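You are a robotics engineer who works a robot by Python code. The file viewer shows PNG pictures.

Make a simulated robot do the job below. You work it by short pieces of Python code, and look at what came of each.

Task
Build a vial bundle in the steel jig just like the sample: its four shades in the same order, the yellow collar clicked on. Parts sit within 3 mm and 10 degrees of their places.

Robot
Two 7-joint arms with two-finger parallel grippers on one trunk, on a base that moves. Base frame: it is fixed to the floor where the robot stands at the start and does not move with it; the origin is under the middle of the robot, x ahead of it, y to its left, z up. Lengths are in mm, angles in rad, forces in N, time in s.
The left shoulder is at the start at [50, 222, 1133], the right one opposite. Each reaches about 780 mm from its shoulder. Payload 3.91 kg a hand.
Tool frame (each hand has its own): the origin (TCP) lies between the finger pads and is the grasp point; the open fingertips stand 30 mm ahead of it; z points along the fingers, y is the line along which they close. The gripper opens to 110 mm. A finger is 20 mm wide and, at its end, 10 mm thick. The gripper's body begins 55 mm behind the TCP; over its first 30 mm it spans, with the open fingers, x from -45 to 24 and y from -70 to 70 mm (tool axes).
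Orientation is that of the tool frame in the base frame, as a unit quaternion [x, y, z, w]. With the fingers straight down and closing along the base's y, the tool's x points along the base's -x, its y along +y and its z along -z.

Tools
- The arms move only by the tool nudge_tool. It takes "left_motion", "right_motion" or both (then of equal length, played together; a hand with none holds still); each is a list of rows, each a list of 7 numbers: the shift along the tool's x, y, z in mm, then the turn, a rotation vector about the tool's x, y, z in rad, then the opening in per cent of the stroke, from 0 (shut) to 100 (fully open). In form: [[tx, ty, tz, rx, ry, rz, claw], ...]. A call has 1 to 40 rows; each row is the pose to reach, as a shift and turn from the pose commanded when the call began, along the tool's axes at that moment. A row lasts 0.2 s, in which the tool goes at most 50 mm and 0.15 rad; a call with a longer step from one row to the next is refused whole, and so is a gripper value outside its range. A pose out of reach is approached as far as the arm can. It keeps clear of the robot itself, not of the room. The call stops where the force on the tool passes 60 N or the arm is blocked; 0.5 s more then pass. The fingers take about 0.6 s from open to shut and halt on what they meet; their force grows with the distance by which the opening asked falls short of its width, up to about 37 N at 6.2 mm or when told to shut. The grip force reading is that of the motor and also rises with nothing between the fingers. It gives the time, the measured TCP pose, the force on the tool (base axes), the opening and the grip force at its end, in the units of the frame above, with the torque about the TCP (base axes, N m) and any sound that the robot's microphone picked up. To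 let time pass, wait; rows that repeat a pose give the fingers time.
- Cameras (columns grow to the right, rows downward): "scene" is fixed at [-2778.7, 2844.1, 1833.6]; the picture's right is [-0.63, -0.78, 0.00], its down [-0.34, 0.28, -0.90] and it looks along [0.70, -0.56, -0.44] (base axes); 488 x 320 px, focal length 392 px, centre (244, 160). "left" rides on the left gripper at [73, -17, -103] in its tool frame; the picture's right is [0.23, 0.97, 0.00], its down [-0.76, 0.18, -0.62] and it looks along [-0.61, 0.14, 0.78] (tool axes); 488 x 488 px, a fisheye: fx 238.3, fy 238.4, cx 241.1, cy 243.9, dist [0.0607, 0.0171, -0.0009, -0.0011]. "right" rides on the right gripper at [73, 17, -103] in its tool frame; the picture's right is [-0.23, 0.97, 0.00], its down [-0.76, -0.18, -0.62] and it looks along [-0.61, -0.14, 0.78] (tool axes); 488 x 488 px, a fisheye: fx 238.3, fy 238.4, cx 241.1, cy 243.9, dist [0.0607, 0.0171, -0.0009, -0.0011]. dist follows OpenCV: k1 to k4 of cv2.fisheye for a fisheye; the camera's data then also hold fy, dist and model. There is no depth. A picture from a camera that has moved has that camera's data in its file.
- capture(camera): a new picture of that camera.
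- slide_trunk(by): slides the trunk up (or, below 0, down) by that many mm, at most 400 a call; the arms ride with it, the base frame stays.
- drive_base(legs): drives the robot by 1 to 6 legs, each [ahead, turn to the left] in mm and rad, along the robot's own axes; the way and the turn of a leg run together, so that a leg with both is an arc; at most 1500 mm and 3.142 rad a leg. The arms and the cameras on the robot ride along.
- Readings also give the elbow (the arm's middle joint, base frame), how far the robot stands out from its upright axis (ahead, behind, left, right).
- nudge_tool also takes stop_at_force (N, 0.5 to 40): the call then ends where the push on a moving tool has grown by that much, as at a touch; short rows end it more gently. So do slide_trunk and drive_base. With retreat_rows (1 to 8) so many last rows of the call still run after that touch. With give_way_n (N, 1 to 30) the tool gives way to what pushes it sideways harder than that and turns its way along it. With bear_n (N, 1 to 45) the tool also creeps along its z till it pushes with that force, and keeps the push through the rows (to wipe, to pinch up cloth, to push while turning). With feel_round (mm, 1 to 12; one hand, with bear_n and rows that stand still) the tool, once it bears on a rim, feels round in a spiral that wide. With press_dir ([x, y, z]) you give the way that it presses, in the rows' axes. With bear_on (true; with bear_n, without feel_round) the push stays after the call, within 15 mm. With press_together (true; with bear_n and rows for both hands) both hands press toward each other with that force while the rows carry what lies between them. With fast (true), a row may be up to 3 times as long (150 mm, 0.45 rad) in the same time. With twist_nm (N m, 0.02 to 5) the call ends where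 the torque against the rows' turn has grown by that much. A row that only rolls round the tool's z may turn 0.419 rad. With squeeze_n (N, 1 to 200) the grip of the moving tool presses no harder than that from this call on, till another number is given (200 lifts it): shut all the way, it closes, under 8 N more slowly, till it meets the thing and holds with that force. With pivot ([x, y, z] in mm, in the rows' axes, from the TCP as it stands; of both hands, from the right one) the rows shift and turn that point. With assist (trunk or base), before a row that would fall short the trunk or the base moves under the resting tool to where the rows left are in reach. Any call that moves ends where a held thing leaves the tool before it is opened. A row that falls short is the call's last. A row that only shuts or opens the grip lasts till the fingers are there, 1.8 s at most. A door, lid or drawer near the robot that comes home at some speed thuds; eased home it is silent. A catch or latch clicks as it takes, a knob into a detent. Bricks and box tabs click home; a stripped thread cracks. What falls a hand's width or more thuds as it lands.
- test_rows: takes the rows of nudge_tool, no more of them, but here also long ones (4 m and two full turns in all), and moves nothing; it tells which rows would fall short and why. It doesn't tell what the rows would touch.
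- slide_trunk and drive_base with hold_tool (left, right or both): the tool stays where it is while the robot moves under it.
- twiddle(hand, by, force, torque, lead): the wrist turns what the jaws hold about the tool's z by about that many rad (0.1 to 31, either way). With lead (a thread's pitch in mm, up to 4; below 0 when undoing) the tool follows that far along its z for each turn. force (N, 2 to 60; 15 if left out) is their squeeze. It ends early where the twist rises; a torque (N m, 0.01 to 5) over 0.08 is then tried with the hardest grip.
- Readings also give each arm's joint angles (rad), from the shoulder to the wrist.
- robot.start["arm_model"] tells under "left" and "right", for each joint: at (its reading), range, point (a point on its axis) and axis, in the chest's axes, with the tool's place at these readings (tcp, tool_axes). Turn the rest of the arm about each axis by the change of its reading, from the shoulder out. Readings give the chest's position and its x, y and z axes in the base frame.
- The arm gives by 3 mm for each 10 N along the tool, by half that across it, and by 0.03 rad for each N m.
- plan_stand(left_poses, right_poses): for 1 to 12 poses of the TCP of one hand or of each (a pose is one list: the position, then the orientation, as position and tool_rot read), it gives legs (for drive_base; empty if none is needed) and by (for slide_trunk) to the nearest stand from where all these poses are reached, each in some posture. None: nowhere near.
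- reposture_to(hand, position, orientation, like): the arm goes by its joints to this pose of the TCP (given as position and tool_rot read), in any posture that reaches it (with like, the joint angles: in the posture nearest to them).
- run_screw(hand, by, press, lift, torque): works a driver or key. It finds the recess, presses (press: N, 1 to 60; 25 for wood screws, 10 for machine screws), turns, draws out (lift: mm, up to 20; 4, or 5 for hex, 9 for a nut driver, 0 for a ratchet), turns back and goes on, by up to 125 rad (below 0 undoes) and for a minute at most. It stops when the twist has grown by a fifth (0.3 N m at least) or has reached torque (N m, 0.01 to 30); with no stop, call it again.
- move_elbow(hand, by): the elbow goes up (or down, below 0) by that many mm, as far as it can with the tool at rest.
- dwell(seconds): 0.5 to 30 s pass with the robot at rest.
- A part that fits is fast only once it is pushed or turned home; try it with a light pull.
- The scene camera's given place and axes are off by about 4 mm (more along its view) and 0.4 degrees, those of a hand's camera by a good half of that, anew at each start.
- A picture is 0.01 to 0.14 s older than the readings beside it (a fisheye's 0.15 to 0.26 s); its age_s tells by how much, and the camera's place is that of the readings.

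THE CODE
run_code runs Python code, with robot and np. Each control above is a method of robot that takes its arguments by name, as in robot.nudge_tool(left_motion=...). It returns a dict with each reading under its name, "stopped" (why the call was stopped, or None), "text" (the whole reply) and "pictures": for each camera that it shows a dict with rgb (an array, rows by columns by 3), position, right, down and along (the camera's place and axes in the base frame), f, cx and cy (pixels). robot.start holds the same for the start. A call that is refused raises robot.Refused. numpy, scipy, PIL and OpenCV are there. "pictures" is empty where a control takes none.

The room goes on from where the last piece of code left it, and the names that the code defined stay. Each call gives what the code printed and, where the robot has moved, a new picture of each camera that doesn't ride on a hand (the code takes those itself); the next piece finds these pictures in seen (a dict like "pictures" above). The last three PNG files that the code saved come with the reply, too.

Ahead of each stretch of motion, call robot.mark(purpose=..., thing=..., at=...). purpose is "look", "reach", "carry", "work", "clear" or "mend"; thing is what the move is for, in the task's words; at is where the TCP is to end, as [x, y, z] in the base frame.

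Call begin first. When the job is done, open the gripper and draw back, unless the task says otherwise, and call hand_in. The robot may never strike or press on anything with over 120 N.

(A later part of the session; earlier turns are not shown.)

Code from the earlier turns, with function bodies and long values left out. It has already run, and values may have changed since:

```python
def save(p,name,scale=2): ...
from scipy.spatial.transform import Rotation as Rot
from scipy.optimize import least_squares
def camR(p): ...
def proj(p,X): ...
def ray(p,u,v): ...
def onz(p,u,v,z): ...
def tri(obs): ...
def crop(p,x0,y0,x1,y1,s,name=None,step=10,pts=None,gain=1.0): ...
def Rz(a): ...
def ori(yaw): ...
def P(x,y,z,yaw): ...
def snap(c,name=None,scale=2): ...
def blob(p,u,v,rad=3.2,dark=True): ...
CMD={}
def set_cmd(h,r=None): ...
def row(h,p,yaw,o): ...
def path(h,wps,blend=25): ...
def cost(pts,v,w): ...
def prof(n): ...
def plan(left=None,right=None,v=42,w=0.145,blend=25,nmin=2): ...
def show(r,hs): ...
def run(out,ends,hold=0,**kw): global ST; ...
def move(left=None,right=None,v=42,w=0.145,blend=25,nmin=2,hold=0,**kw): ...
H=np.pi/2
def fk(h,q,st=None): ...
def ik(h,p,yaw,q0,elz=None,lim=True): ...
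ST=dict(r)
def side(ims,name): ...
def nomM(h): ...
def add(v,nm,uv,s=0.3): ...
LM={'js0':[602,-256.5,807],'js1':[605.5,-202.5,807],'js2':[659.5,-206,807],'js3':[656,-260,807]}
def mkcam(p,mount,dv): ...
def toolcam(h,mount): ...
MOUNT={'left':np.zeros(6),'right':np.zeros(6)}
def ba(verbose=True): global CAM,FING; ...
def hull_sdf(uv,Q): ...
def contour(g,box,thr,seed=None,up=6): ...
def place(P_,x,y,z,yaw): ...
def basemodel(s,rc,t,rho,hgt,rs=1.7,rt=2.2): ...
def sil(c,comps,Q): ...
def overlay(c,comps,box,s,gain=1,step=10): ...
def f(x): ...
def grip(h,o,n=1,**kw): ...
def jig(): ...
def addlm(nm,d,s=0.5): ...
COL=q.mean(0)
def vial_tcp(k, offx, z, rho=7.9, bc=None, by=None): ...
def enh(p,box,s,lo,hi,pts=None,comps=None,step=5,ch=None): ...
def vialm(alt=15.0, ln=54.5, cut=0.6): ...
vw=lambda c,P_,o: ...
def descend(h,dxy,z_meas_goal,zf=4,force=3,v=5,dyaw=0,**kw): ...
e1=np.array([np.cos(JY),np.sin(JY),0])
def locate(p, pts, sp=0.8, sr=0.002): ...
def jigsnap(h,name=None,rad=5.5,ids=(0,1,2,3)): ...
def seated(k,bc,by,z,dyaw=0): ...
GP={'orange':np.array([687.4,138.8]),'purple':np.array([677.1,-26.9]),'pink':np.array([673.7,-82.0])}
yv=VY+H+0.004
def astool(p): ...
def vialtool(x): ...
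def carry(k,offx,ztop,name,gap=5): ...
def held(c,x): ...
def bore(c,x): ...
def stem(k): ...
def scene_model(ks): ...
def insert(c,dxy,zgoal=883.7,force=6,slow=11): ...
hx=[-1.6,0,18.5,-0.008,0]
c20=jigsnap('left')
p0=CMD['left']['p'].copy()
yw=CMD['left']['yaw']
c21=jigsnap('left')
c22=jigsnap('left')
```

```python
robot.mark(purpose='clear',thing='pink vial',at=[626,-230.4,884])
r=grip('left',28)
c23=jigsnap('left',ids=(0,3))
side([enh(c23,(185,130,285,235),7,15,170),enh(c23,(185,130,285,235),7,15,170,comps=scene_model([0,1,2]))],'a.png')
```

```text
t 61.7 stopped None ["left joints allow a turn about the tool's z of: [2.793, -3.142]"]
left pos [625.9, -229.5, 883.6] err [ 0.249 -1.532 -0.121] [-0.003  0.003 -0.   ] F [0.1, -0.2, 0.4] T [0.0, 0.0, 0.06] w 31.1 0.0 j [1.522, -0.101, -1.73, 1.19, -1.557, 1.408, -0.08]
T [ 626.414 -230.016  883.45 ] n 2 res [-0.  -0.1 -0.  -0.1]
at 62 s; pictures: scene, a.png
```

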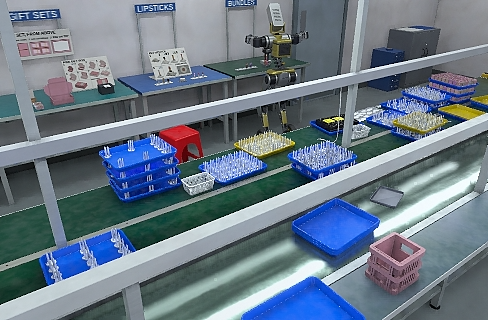

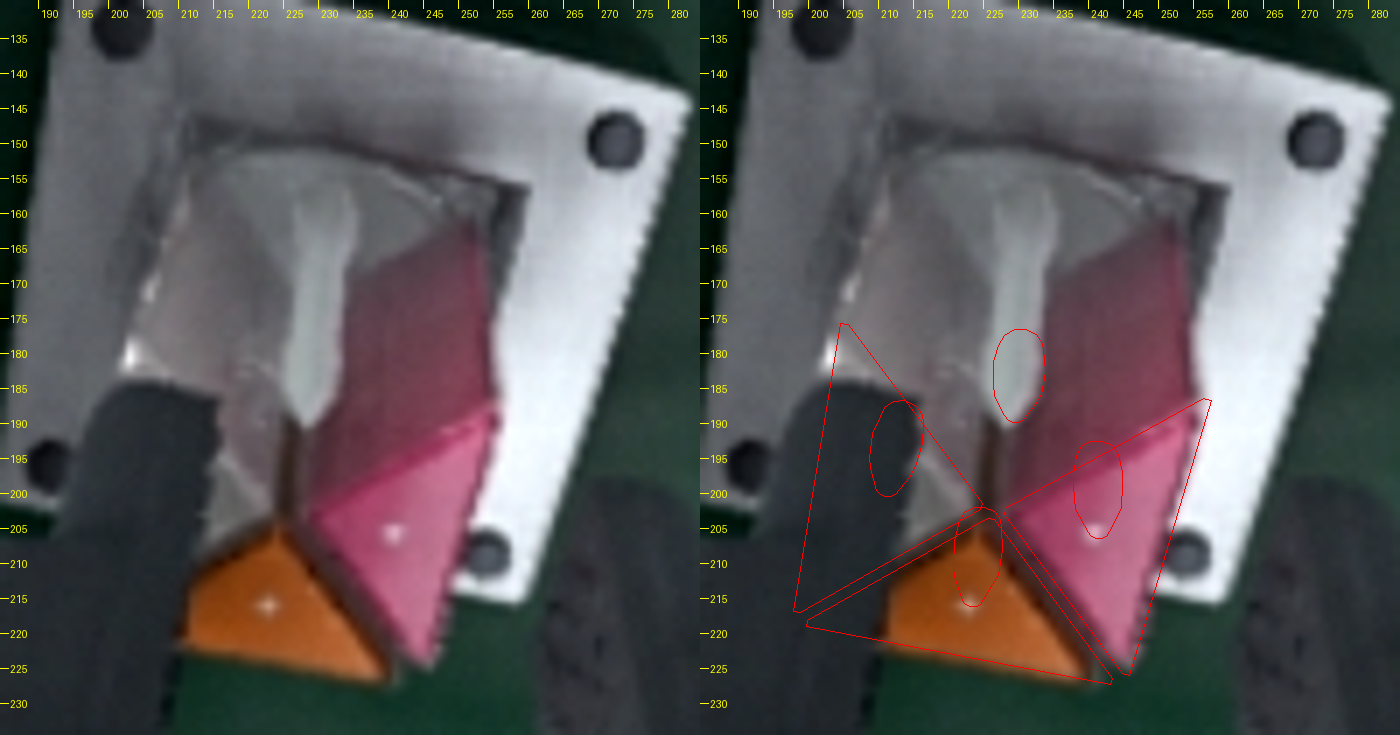

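```python
pts=list(c23['pts'])+[(LM['js1'],blob(c23,254,208.5,4.2),.4),(LM['js2'],np.array([191.7,196]),.5)]
c23=locate(c23,pts); print(c23['T'],c23['res'].round(1))
a=onz(c23,*blob(c23,240.7,205.7,2.6,dark=False),850.3); b=onz(c23,*blob(c23,222.9,216,2.6,dark=False),850.3); d_=onz(c23,228,189.3,850.3)
print('near',a,'left',b,'right',d_,'centre',(b+d_)/2,a+9.75*e1,'yaw',np.arctan2(-(b-d_)[0],(b-d_)[1]),np.linalg.norm(b-d_))
print('pink',[onz(c23,u,v,850.3).round(1) for u,v in [(255.7,186.7),(244.3,225),(229,202.7)]])
BC=((b+d_)/2*0.6+(a+9.75*e1)*0.4)[:2]; BY=np.arctan2(-(b-d_)[0],(b-d_)[1]); print(BC,BY)
p0=CMD['left']['p']; y0=CMD['left']['yaw']; g=GP['purple']-[0.7,-2.2]
robot.mark(purpose='reach',thing='purple vial',at=[677.1,-26.9,861])
r=move(left=[[p0[0],p0[1],906,y0,28],[g[0],g[1],906,yv,28],[g[0],g[1],861,yv,28]],v=28,blend=[12,16],hold=1)
l24=snap('left')
side([enh(astool(l24),(205,150,285,245),8,10,150),enh(astool(l24),(205,150,285,245),8,10,150,comps=vialtool([0,0,18.5,0,0]))],'a.png')
```

```text
[ 626.4   -230.071  883.648] [-0.4 -0.2  0.1 -0.3  0.7  1.1  0.3  0.1]
near [ 624.938 -228.314  850.3  ] left [ 635.172 -218.611  850.3  ] right [ 634.702 -238.239  850.3  ] centre [ 634.937 -228.425  850.3  ] [ 634.67  -228.916  850.3  ] yaw -0.023970208077803274 19.633474439654968
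pink [array([ 618.4, -242.9,  850.3]), array([ 620.1, -214.1,  850.3]), array([ 632.7, -229.1,  850.3])]
[ 634.83  -228.622] -0.023970208077803274
t 64.6 stopped None ["left joints allow a turn about the tool's z of: [2.793, -3.142]"]
left pos [676.7, -26.4, 860.1] err [ 0.3 -1.7 -0.9] [-0.003  0.003  0.004] F [-0.5, 0.3, 1.0] T [0.03, 0.0, 0.0] w 31.1 0.1 j [1.529, 0.557, -1.801, 1.714, -1.641, 1.326, -0.206]
at 65 s; pictures: scene, a.png
```

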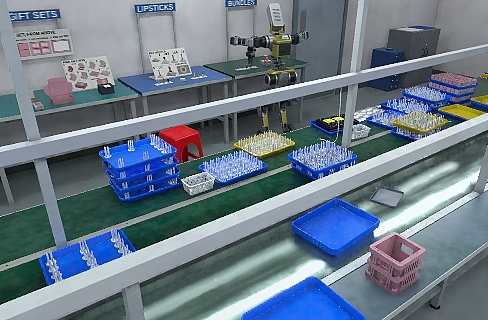

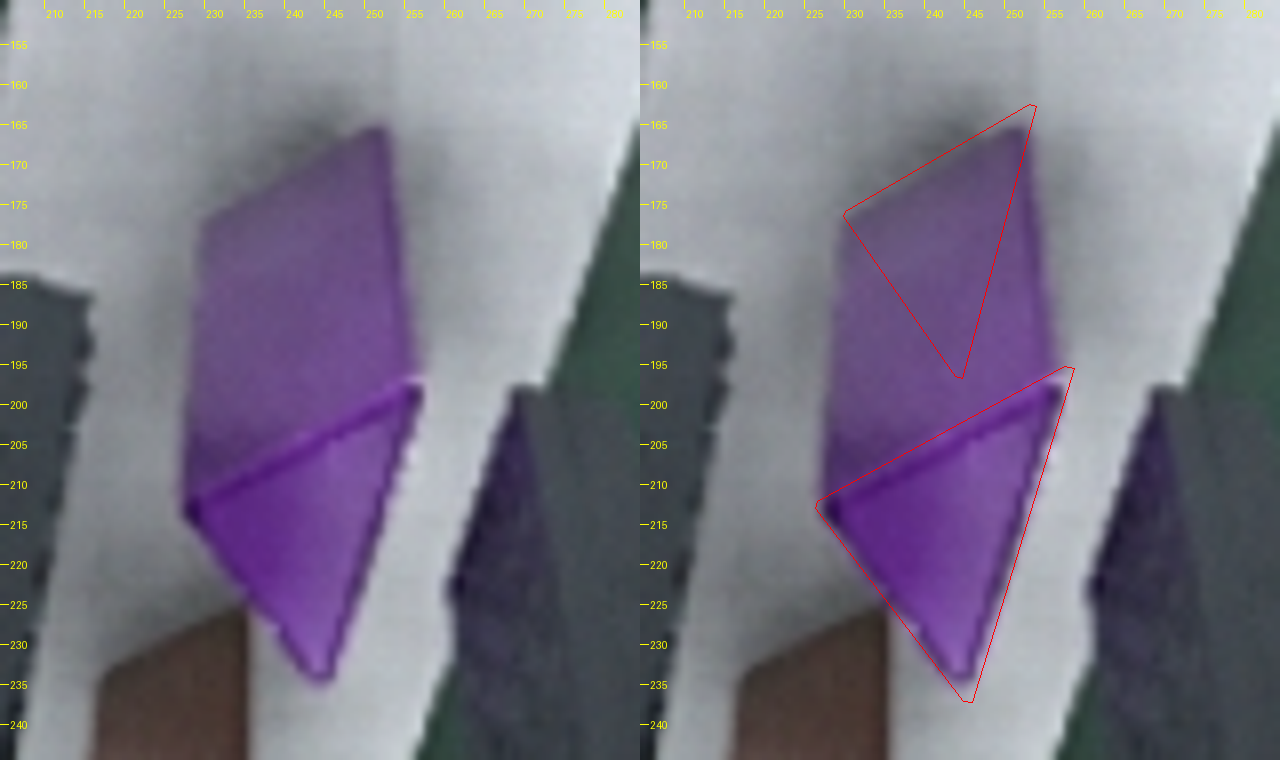

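```python
robot.mark(purpose='reach',thing='purple vial',at=[677.1,-26.9,861])
r=grip('left',0,squeeze_n=22)
l25=snap('left')
hx=[-0.2,0,18.7,0,0]
side([enh(astool(l25),(215,150,275,245),11,10,150),enh(astool(l25),(215,150,275,245),11,10,150,comps=vialtool(hx))],'a.png')
```

```text
t 65.8 stopped None ["left joints allow a turn about the tool's z of: [2.793, -3.142]"]
left pos [676.7, -26.4, 860.6] err [ 0.3 -1.7 -0.4] [ 0.     0.    -0.005] F [-0.7, 0.7, 0.9] T [0.02, 0.02, 0.03] w 15.5 22.0 j [1.529, 0.557, -1.799, 1.714, -1.641, 1.328, -0.213]
at 66 s; pictures: scene, a.png
```

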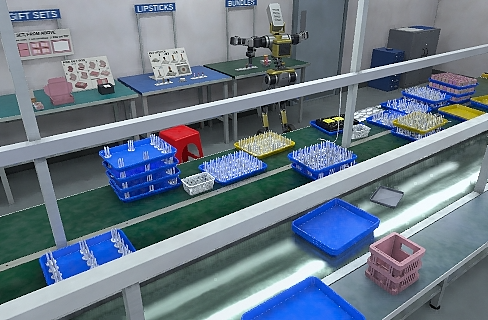

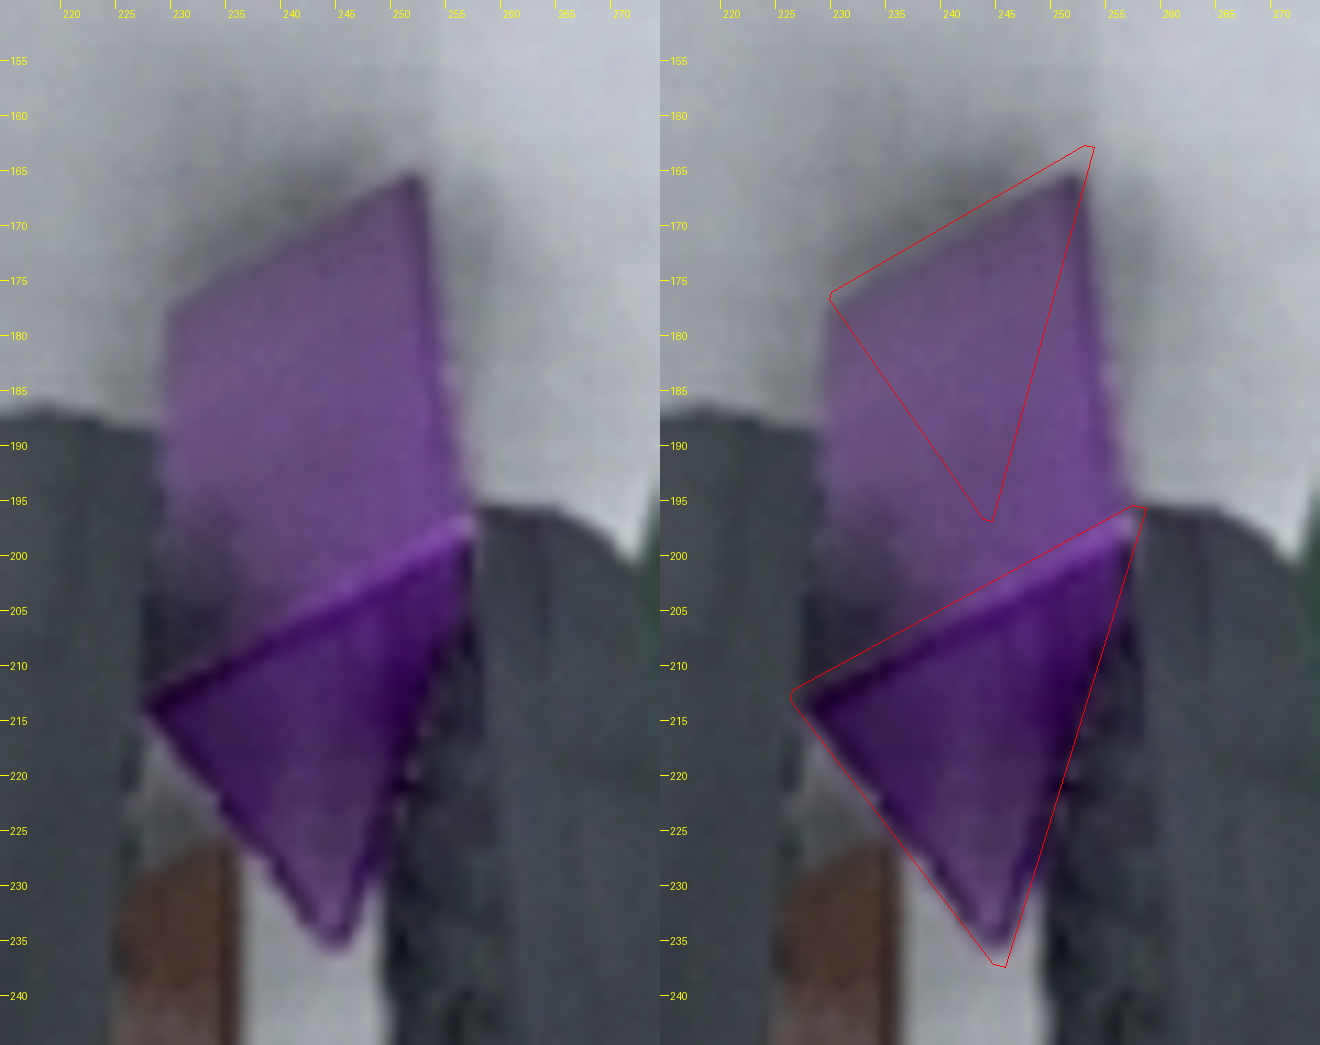

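```python
hx=[-0.25,0,18.7,-0.004,0]
BC=np.array([634.95,-228.55]); BY=-0.04
LOFF=np.array([0.3,-1.5,-0.2])
r=carry(3,-0.45,18.7,'purple vial onto the right stem')
c26=jigsnap('left')
print('bore',bore(c26,hx),'stem',stem(3))
side([enh(c26,(190,115,275,245),8,15,170),enh(c26,(190,115,275,245),8,15,170,comps=scene_model([0,1,2])+held(c26,hx))],'a.png')
```

```text
17 every row is in reach goal [ 635.058 -237.111  928.5  ]
t 69.7 stopped None ["left joints allow a turn about the tool's z of: [4.363, -1.571]"]
left pos [634.9, -237.5, 928.6] err [ 0.142 -1.889 -0.1  ] [-0.    -0.    -0.004] F [-0.6, -0.9, -0.6] T [0.04, 0.01, 0.0] w 15.5 21.6 j [1.656, -0.131, -1.758, 1.14, -1.41, 1.426, 1.461]
T [ 635.725 -236.558  927.783] n 3 res [ 0.6 -1.  -0.9  0.3  0.2  0.4]
bore [ 635.316 -237.714  854.583] stem [ 634.56  -238.292  850.3  ]
at 70 s; pictures: scene, a.png
```

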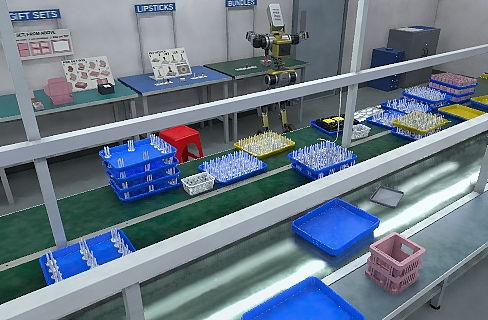

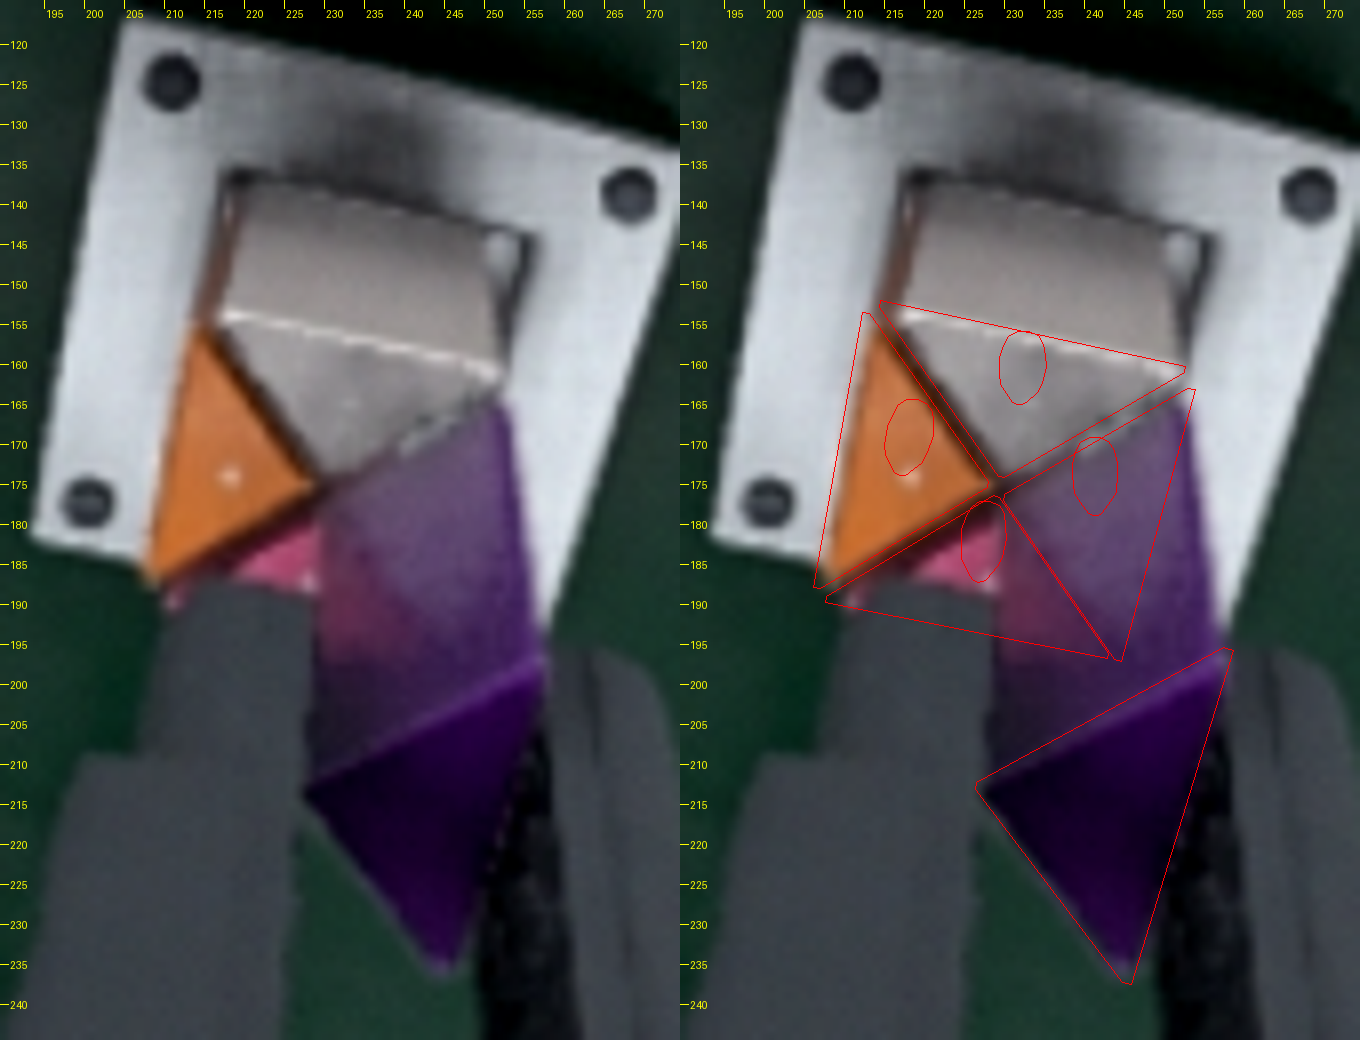

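```python
def dots(c,uo,up,uw=None):
    o=onz(c,*blob(c,*uo,2.4,dark=False),850.3); k=onz(c,*blob(c,*up,2.2,dark=False),850.3)
    yaw=np.arctan2(*(o-k)[1::-1])-np.pi/4; ee1=np.array([np.cos(BY),np.sin(BY),0]); ee2=np.array([-np.sin(BY),np.cos(BY),0])
    cen=((o-9.75*ee2)+(k+9.75*ee1))/2; print('orange',o,'pink',k,'yaw',yaw,'centre',cen,'stem3',cen-9.75*ee2); return cen-9.75*ee2
s3=dots(c26,(218.3,174),(228,187.3)); print(onz(c26,233,164.7,850.3),[onz(c26,u,v,850.3).round(1) for u,v in [(216.3,153.3),(252.3,161.3),(229.7,174)]])
d=(s3-bore(c26,hx))[:2]; print('need',d)
d=d*0.85
p0=CMD['left']['p'].copy(); yw=CMD['left']['yaw']
robot.mark(purpose='carry',thing='purple vial onto the right stem',at=[634.3,-238,884])
r=move(left=[[p0[0]+d[0],p0[1]+d[1],p0[2]-2.0,yw,0]],v=2)
c27=jigsnap('left'); print('bore',bore(c27,hx))
side([enh(c27,(200,140,265,215),10,15,170),enh(c27,(200,140,265,215),10,15,170,comps=held(c27,hx))],'a.png')
```

```text
orange [ 634.495 -219.804  850.3  ] pink [ 624.706 -228.994  850.3  ] yaw -0.031496851897322875 centre [ 634.277 -229.465  850.3  ] stem3 [ 633.887 -239.207  850.3  ]
[ 644.217 -229.831  850.3  ] [array([ 651.1, -215.8,  850.3]), array([ 649.7, -243.8,  850.3]), array([ 636.1, -228.6,  850.3])]
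need [-1.429 -1.494]
t 70.4 stopped None ["left joints allow a turn about the tool's z of: [4.363, -1.571]"]
left pos [634.4, -237.9, 926.1] err [ 0.857 -1.019 -0.6  ] [ 0.002 -0.    -0.004] F [0.2, 0.0, 0.3] T [0.04, -0.03, -0.04] w 15.4 21.8 j [1.653, -0.134, -1.761, 1.136, -1.412, 1.422, 1.461]
T [ 634.78  -237.856  926.342] n 3 res [ 0.  -0.7 -0.9  0.5  0.8  0.1]
bore [ 634.339 -238.897  853.14 ]
at 70 s; pictures: scene, a.png
```

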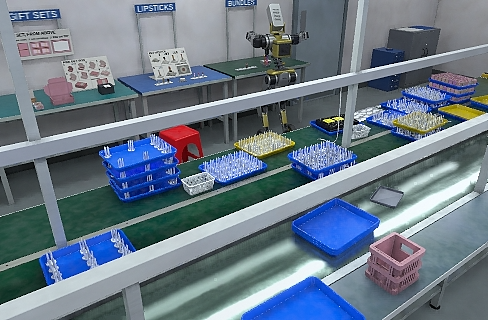

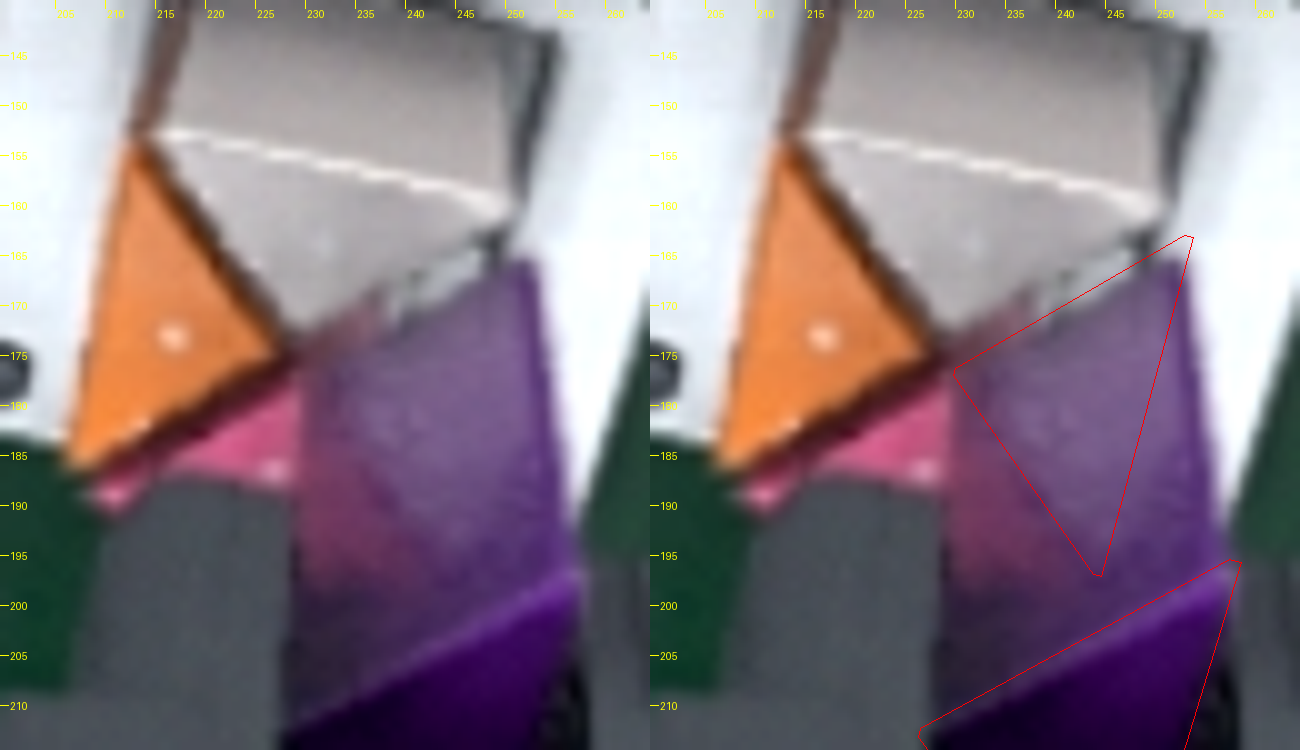

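```python
s3=dots(c27,(216.8,173.2),(227,186.6)); print((s3-bore(c27,hx))[:2])
r=insert(c27,(-0.2,-0.15),slow=9)
c28=jigsnap('left'); print('bore',bore(c28,hx))
side([enh(c28,(185,120,280,245),8,15,170)],'a.png')
```

```text
orange [ 634.593 -219.749  850.3  ] pink [ 624.709 -229.277  850.3  ] yaw -0.018358900823744917 centre [ 634.327 -229.579  850.3  ] stem3 [ 633.938 -239.321  850.3  ]
[-0.402 -0.424]
t 73.6 stopped None ["left joints allow a turn about the tool's z of: [4.363, -1.571]"]
left pos [634.1, -238.6, 884.0] err [ 0.757 -1.569 -0.058] [ 0.002 -0.    -0.004] F [-0.7, -0.6, 0.9] T [0.0, 0.01, 0.01] w 15.4 21.5 j [1.578, -0.148, -1.81, 1.112, -1.456, 1.36, 1.457]
T [ 634.654 -238.542  883.819] n 3 res [ 0.1 -0.9 -0.8  0.4  0.7  0.3]
bore [ 634.235 -239.603  810.617]
at 74 s; pictures: scene, a.png
```

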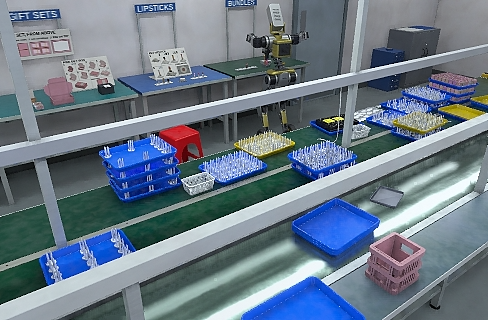

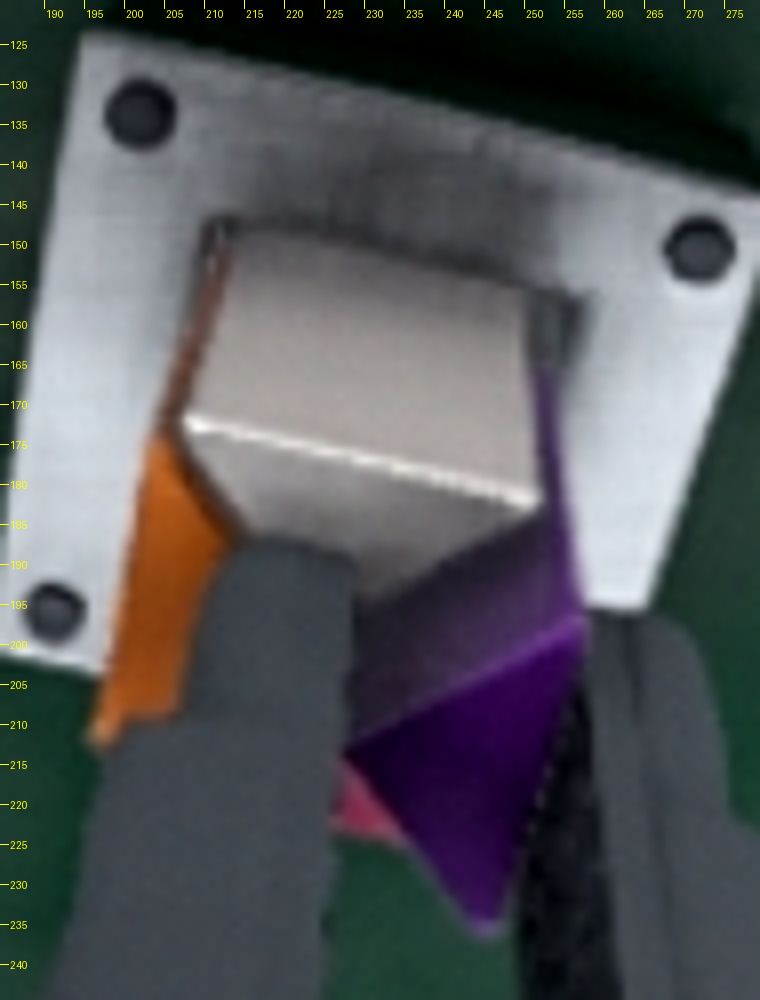

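```python
robot.mark(purpose='clear',thing='purple vial',at=[634.6,-238.5,884])
r=grip('left',28)
c29=jigsnap('left',ids=(2,3))
side([enh(c29,(185,130,285,235),7,15,170),enh(c29,(185,130,285,235),7,15,170,comps=scene_model([0,1,2,3]))],'a.png')
```

```text
t 74.2 stopped None ["left joints allow a turn about the tool's z of: [4.363, -1.571]"]
left pos [633.9, -239.0, 883.7] err [ 0.557 -1.969 -0.358] [ 0.002 -0.    -0.004] F [0.3, 0.2, 1.3] T [0.02, 0.02, -0.01] w 31.1 0.1 j [1.578, -0.15, -1.81, 1.11, -1.457, 1.36, 1.457]
T [ 634.454 -239.328  884.114] n 2 res [-0.3  0.3  0.5 -0.3]
at 74 s; pictures: scene, a.png
```

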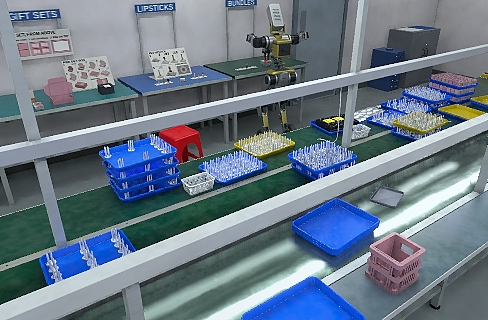

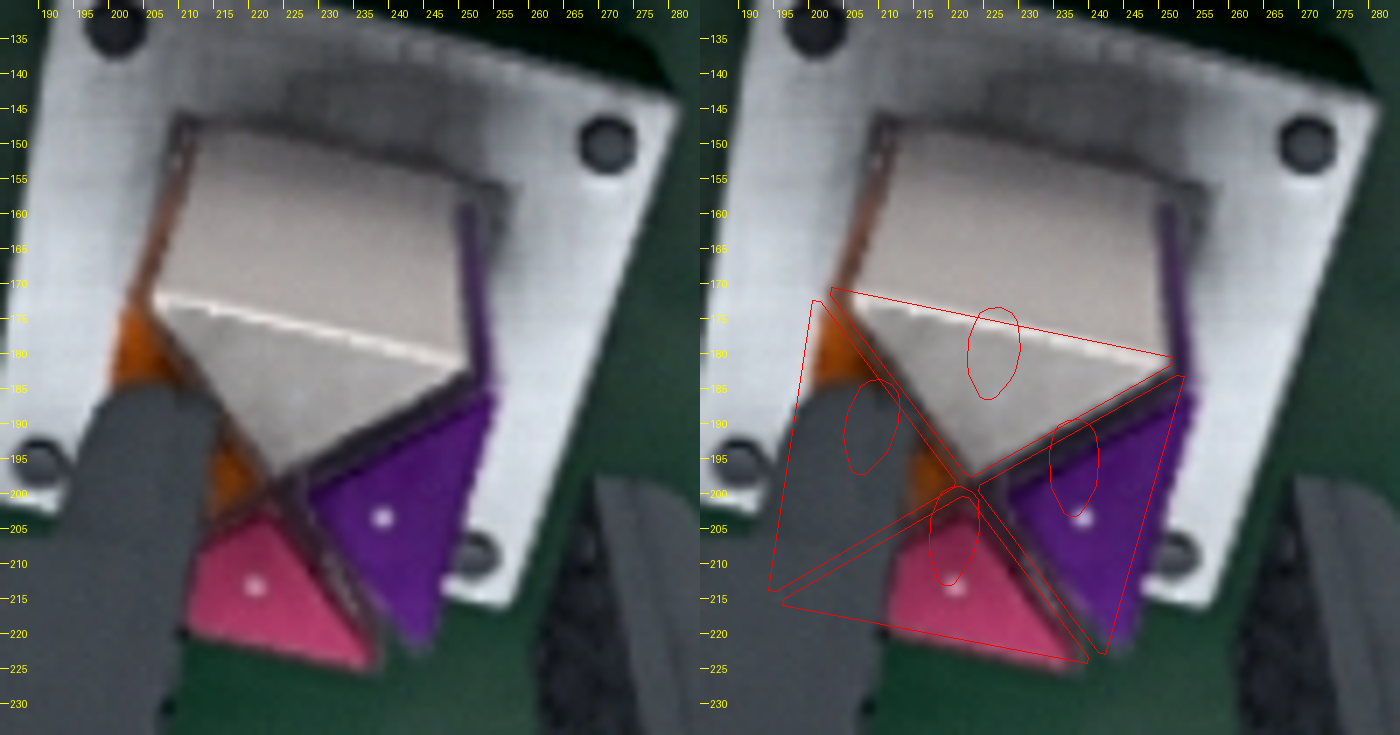

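```python
pts=list(c29['pts'])+[(LM['js0'],np.array([251.8,208.8]),.4),(LM['js1'],np.array([190.3,195.8]),.4)]
c29=locate(c29,pts); print(c29['T'],c29['res'].round(1))
O={k:np.array([onz(c29,u,v,850.3)[:2] for u,v in x]) for k,x in dict(white=[(205.7,171),(251.7,181.3)],purple=[(255.8,185),(244.7,222.7)],pink=[(238,225.8),(211,220.3)],orange=[(202.3,173),(200,184)]).items()}
for k,x in O.items(): d=x[1]-x[0]; print(k,x.round(1).tolist(),(np.arctan2(d[1],d[0])+np.pi/4)%H-np.pi/4)
print(onz(c29,*blob(c29,239.2,203.4,2.6,False),850.3),onz(c29,*blob(c29,220.9,213.4,2.6,False),850.3))
print(CMD['right'],ST['right_position'],COL,CAM['r8']['T'])
q=np.array([LM['co%d'%i] for i in range(4)]); d=q[3]+q[2]-q[0]-q[1]; e=q[1]+q[2]-q[0]-q[3]; CY=(np.arctan2(d[1],d[0])+np.arctan2(-e[0],e[1]))/2; print(CY)
p0=CMD['left']['p']; y0=CMD['left']['yaw']
cg=np.array([COL[0]+0.3,COL[1],811.5])
robot.mark(purpose='reach',thing='yellow collar (right hand); left hand draws back',at=cg.tolist())
r=move(left=[[p0[0],p0[1],925,y0,28],[615,30,960,y0,45]],right=[[cg[0],cg[1],850,CY,56],[*cg,CY,52]],v=35,blend=18,hold=1)
r30=snap('right'); crop(r30,180,150,300,260,8,'a.png'); l30=snap('left','b.png')
```

```text
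[ 634.408 -239.328  883.924] [-0.7  0.4  0.5 -0.1  0.3 -0.   0.4 -1. ]
white [[651.8, -215.9], [650.2, -243.9]] -0.057602767740718486
purple [[648.3, -246.9], [620.1, -245.6]] -0.04267650009120949
pink [[616.8, -241.7], [617.8, -223.2]] -0.05540683983799077
orange [[650.2, -214.0], [642.8, -213.4]] -0.08348495655499866
[ 633.735 -239.356  850.3  ] [ 624.328 -229.037  850.3  ]
{'p': array([ 612.256, -481.142,  880.   ]), 'yaw': np.float64(-0.06506544835219658), 'o': np.float64(62.0)} [611.5, -480.9, 880.4] [ 612.787 -482.112  789.142] [ 611.392 -481.076  880.262]
-0.05755269406206295
t 77.7 stopped None ["left joints allow a turn about the tool's z of: [4.363, -1.745]", "right joints allow a turn about the tool's z of: [5.76, 0.0]"]
left pos [616.4, 28.7, 959.9] err [ 1.4 -1.3 -0.1] [ 0.002 -0.    -0.004] F [0.0, -0.2, 0.3] T [0.01, 0.0, 0.0] w 55.3 0.1 j [1.829, 0.787, -1.806, 2.105, -1.44, 1.44, 1.497]
right pos [612.5, -482.2, 812.5] err [-0.587 -0.088  1.   ] [ 0.     0.006 -0.   ] F [-0.7, 0.1, 0.7] T [-0.02, -0.02, 0.02] w 57.8 0.0 j [1.461, 0.925, -1.848, 1.389, -1.569, 1.204, -2.859]
at 78 s; pictures: scene, a.png, b.png
```

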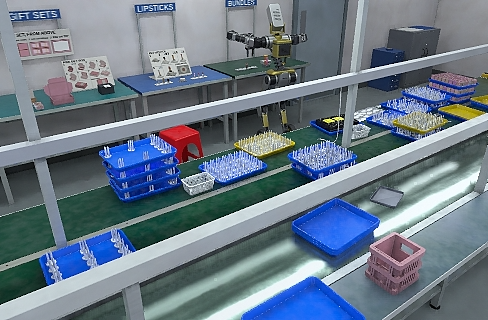

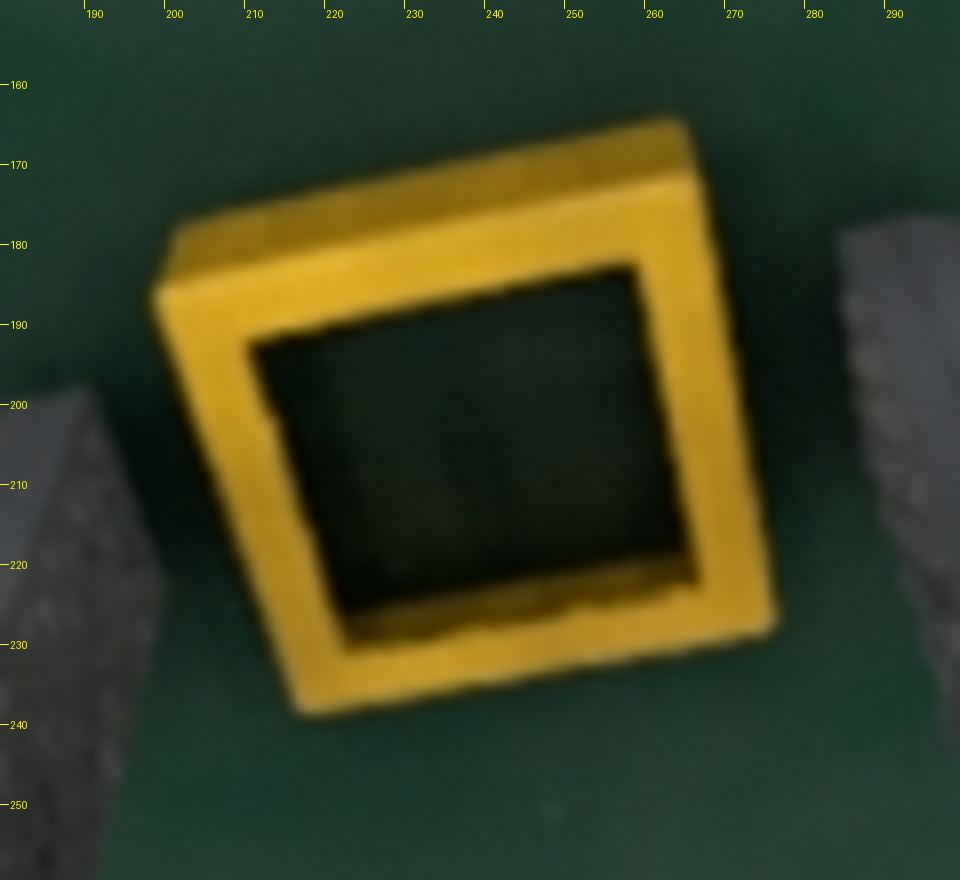

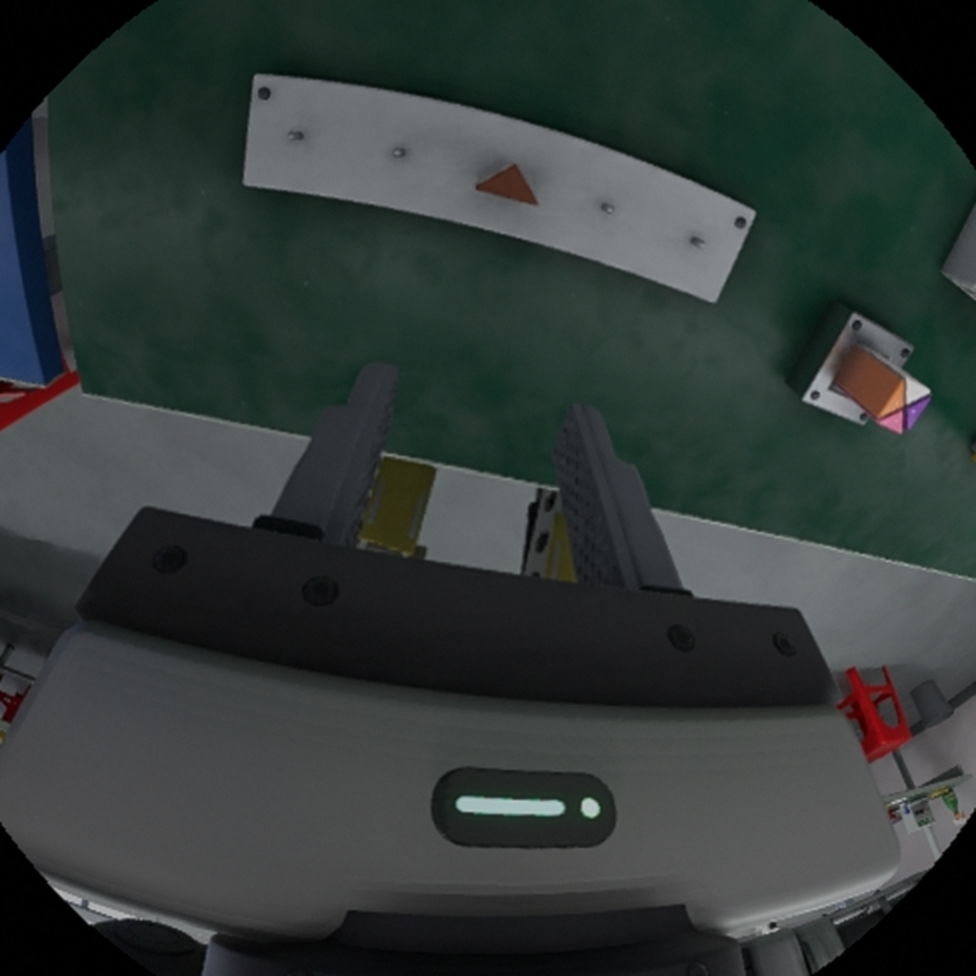

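```python
TCR=toolcam('right',MOUNT['right'])
def collar_pts(x,s=40.0,hh=11.5):
    R_=Rot.from_rotvec([x[4],x[5],x[3]]) if len(x)>4 else Rot.from_rotvec([0,0,x[3]])
    sq=np.array([[1,-1],[1,1],[-1,1],[-1,-1]])*s/2
    return R_.apply(np.c_[sq,np.zeros(4)])+x[:3],R_.apply(np.c_[sq,np.full(4,hh)])+x[:3],R_.apply(np.c_[sq*28.9/s,np.zeros(4)])+x[:3]
def fit_collar(outer,inner,bots):
    def f(x):
        t,b,i=collar_pts(x[:4],x[4],x[5]); r=[]
        for k,uv in outer.items(): r+=list(proj(TCR,t[k])-uv)
        for k,uv in inner.items(): r+=list((proj(TCR,i[k])-uv)*0.7)
        for k,uv in bots.items(): r+=list(proj(TCR,b[k])-uv)
        return np.r_[r,(x[4]-40.1)/0.15,(x[5]-11.5)/2]
    s=least_squares(f,[0,0,22,0,40,11.5]); print(s.x,np.sqrt((s.fun**2).mean())); return s.x
cx_=fit_collar({0:(198.2,185.7),1:(267,171),2:(277,228.3),3:(216.5,239.3)},{0:(210,192),1:(259.2,182.3),2:(267.5,222.7),3:(222.3,231.3)},{0:(201.7,177.3),1:(265,163.7)})
# how wide is the collar's inside? its far inner bottom edge
for hh in (cx_[5],): print([onz(TCR,u,v,cx_[2]+hh).round(1) for u,v in [(222,226.3),(264,218)]])
```

```text
[-1.062 -0.414 23.769  0.005 40.094 12.13 ] 0.25414833028513767
[array([-19.6, -17.6,  35.9]), array([-19.2,  12.3,  35.9])]
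at 78 s; pictures: none, as the robot has not moved
```

```python
p0=CMD['right']['p'].copy(); yw=CMD['right']['yaw']; pg=p0+[0.7,-0.3,-3.0]
robot.mark(purpose='reach',thing='yellow collar',at=[613.2,-482.4,809.3])
rows=[row('right',p0+(pg-p0)*0.6,yw,48),row('right',pg,yw,44),row('right',pg,yw,0)]
r=run({'right_motion':rows},{'right':np.r_[pg,yw,0]},squeeze_n=200)
r31=snap('right'); crop(r31,180,150,300,260,8,'a.png',step=5)
```

```text
t 79.2 stopped None ["right joints allow a turn about the tool's z of: [5.76, 0.0]"]
right pos [613.6, -482.5, 809.7] err [-0.187 -0.088  1.2  ] [ 0.     0.004 -0.   ] F [-0.8, 0.6, 3.1] T [0.05, 0.02, 0.01] w 38.8 37.5 j [1.456, 0.922, -1.848, 1.384, -1.573, 1.199, -2.859]
at 79 s; pictures: scene, a.png
```

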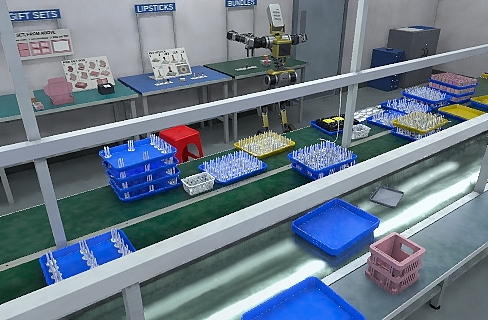

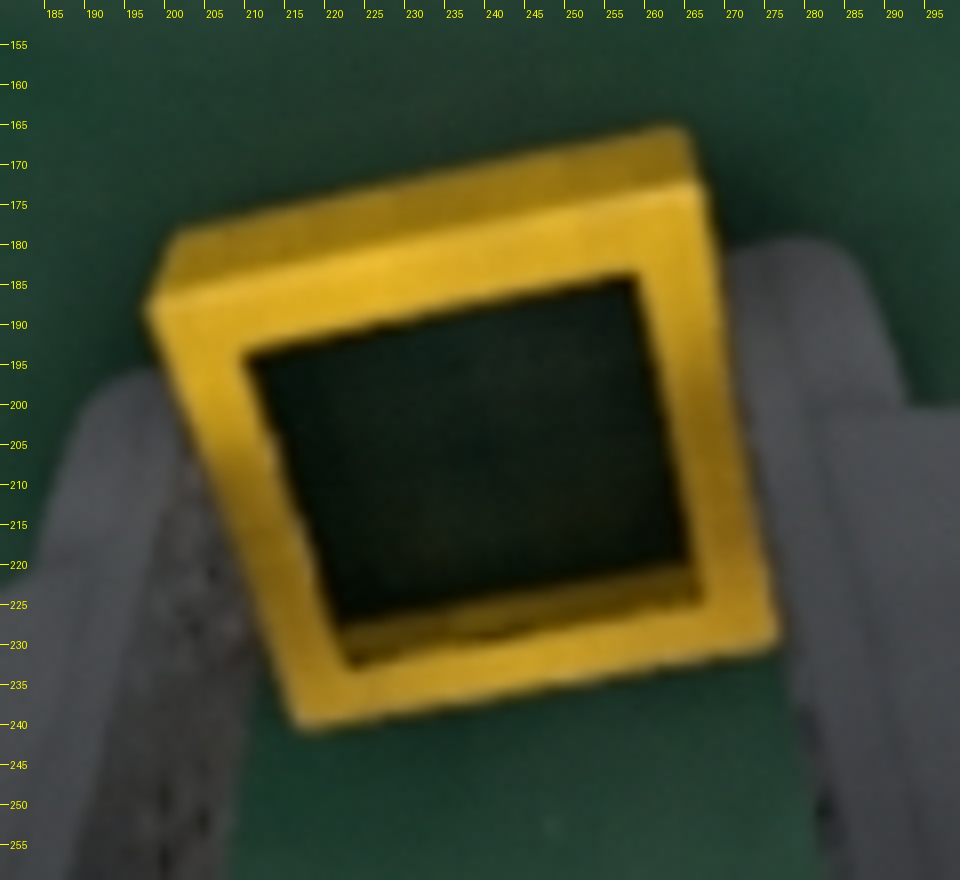

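```python
cx_=fit_collar({0:(197.5,187),1:(267.3,172),2:(277.3,230),3:(216.3,241.3)},{0:(209.3,193.5),1:(259.3,183.3),2:(267.7,224.6),3:(222.3,233.3)},{0:(201.3,178.3),1:(265.3,164.8)})
BCo=np.array([634.2,-229.65]); BYo=-0.055
ty=BYo+cx_[3]; goal=np.r_[BCo,850.3+4.5+cx_[2]+cx_[5]]-ori(ty).apply([cx_[0],cx_[1],0]); tp=goal-[0.2,0.5,1.0]
p0=CMD['right']['p']; y0=CMD['right']['yaw']
robot.mark(purpose='carry',thing='yellow collar onto the vials',at=[goal[0],goal[1],874])
out,ends=plan(right=[[p0[0],p0[1],905,y0,0],[tp[0],tp[1],908,ty,0],[*tp,ty,0]],v=34,blend=[45,10])
t=robot.test_rows(**out)['text']; print(t,goal,len(out['right_motion'])); assert t.startswith('every')
r=run(out,ends,hold=1)
c32=jigsnap('right'); crop(c32,170,110,310,260,7,'a.png',step=5); l32=snap('left'); crop(l32,385,145,488,250,9,'b.png',gain=1.6)
```

```text
[-0.869 -0.384 21.536  0.005 40.09  12.188] 0.2592156146378073
every row is in reach [ 633.351 -229.223  888.524] 13
t 82.5 stopped None ["right joints allow a turn about the tool's z of: [5.061, -0.698]"]
right pos [634.2, -229.1, 888.9] err [1.049 0.623 1.376] [ 0.     0.002 -0.004] F [0.1, 0.2, 0.4] T [-0.01, 0.0, 0.0] w 38.8 36.9 j [1.578, 0.499, -1.772, 1.672, -1.581, 1.377, -2.166]
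T [ 632.853 -229.638  887.613] n 2 res [ 0.4 -0.7 -0.6  0.4]
at 82 s; pictures: scene, a.png, b.png
```

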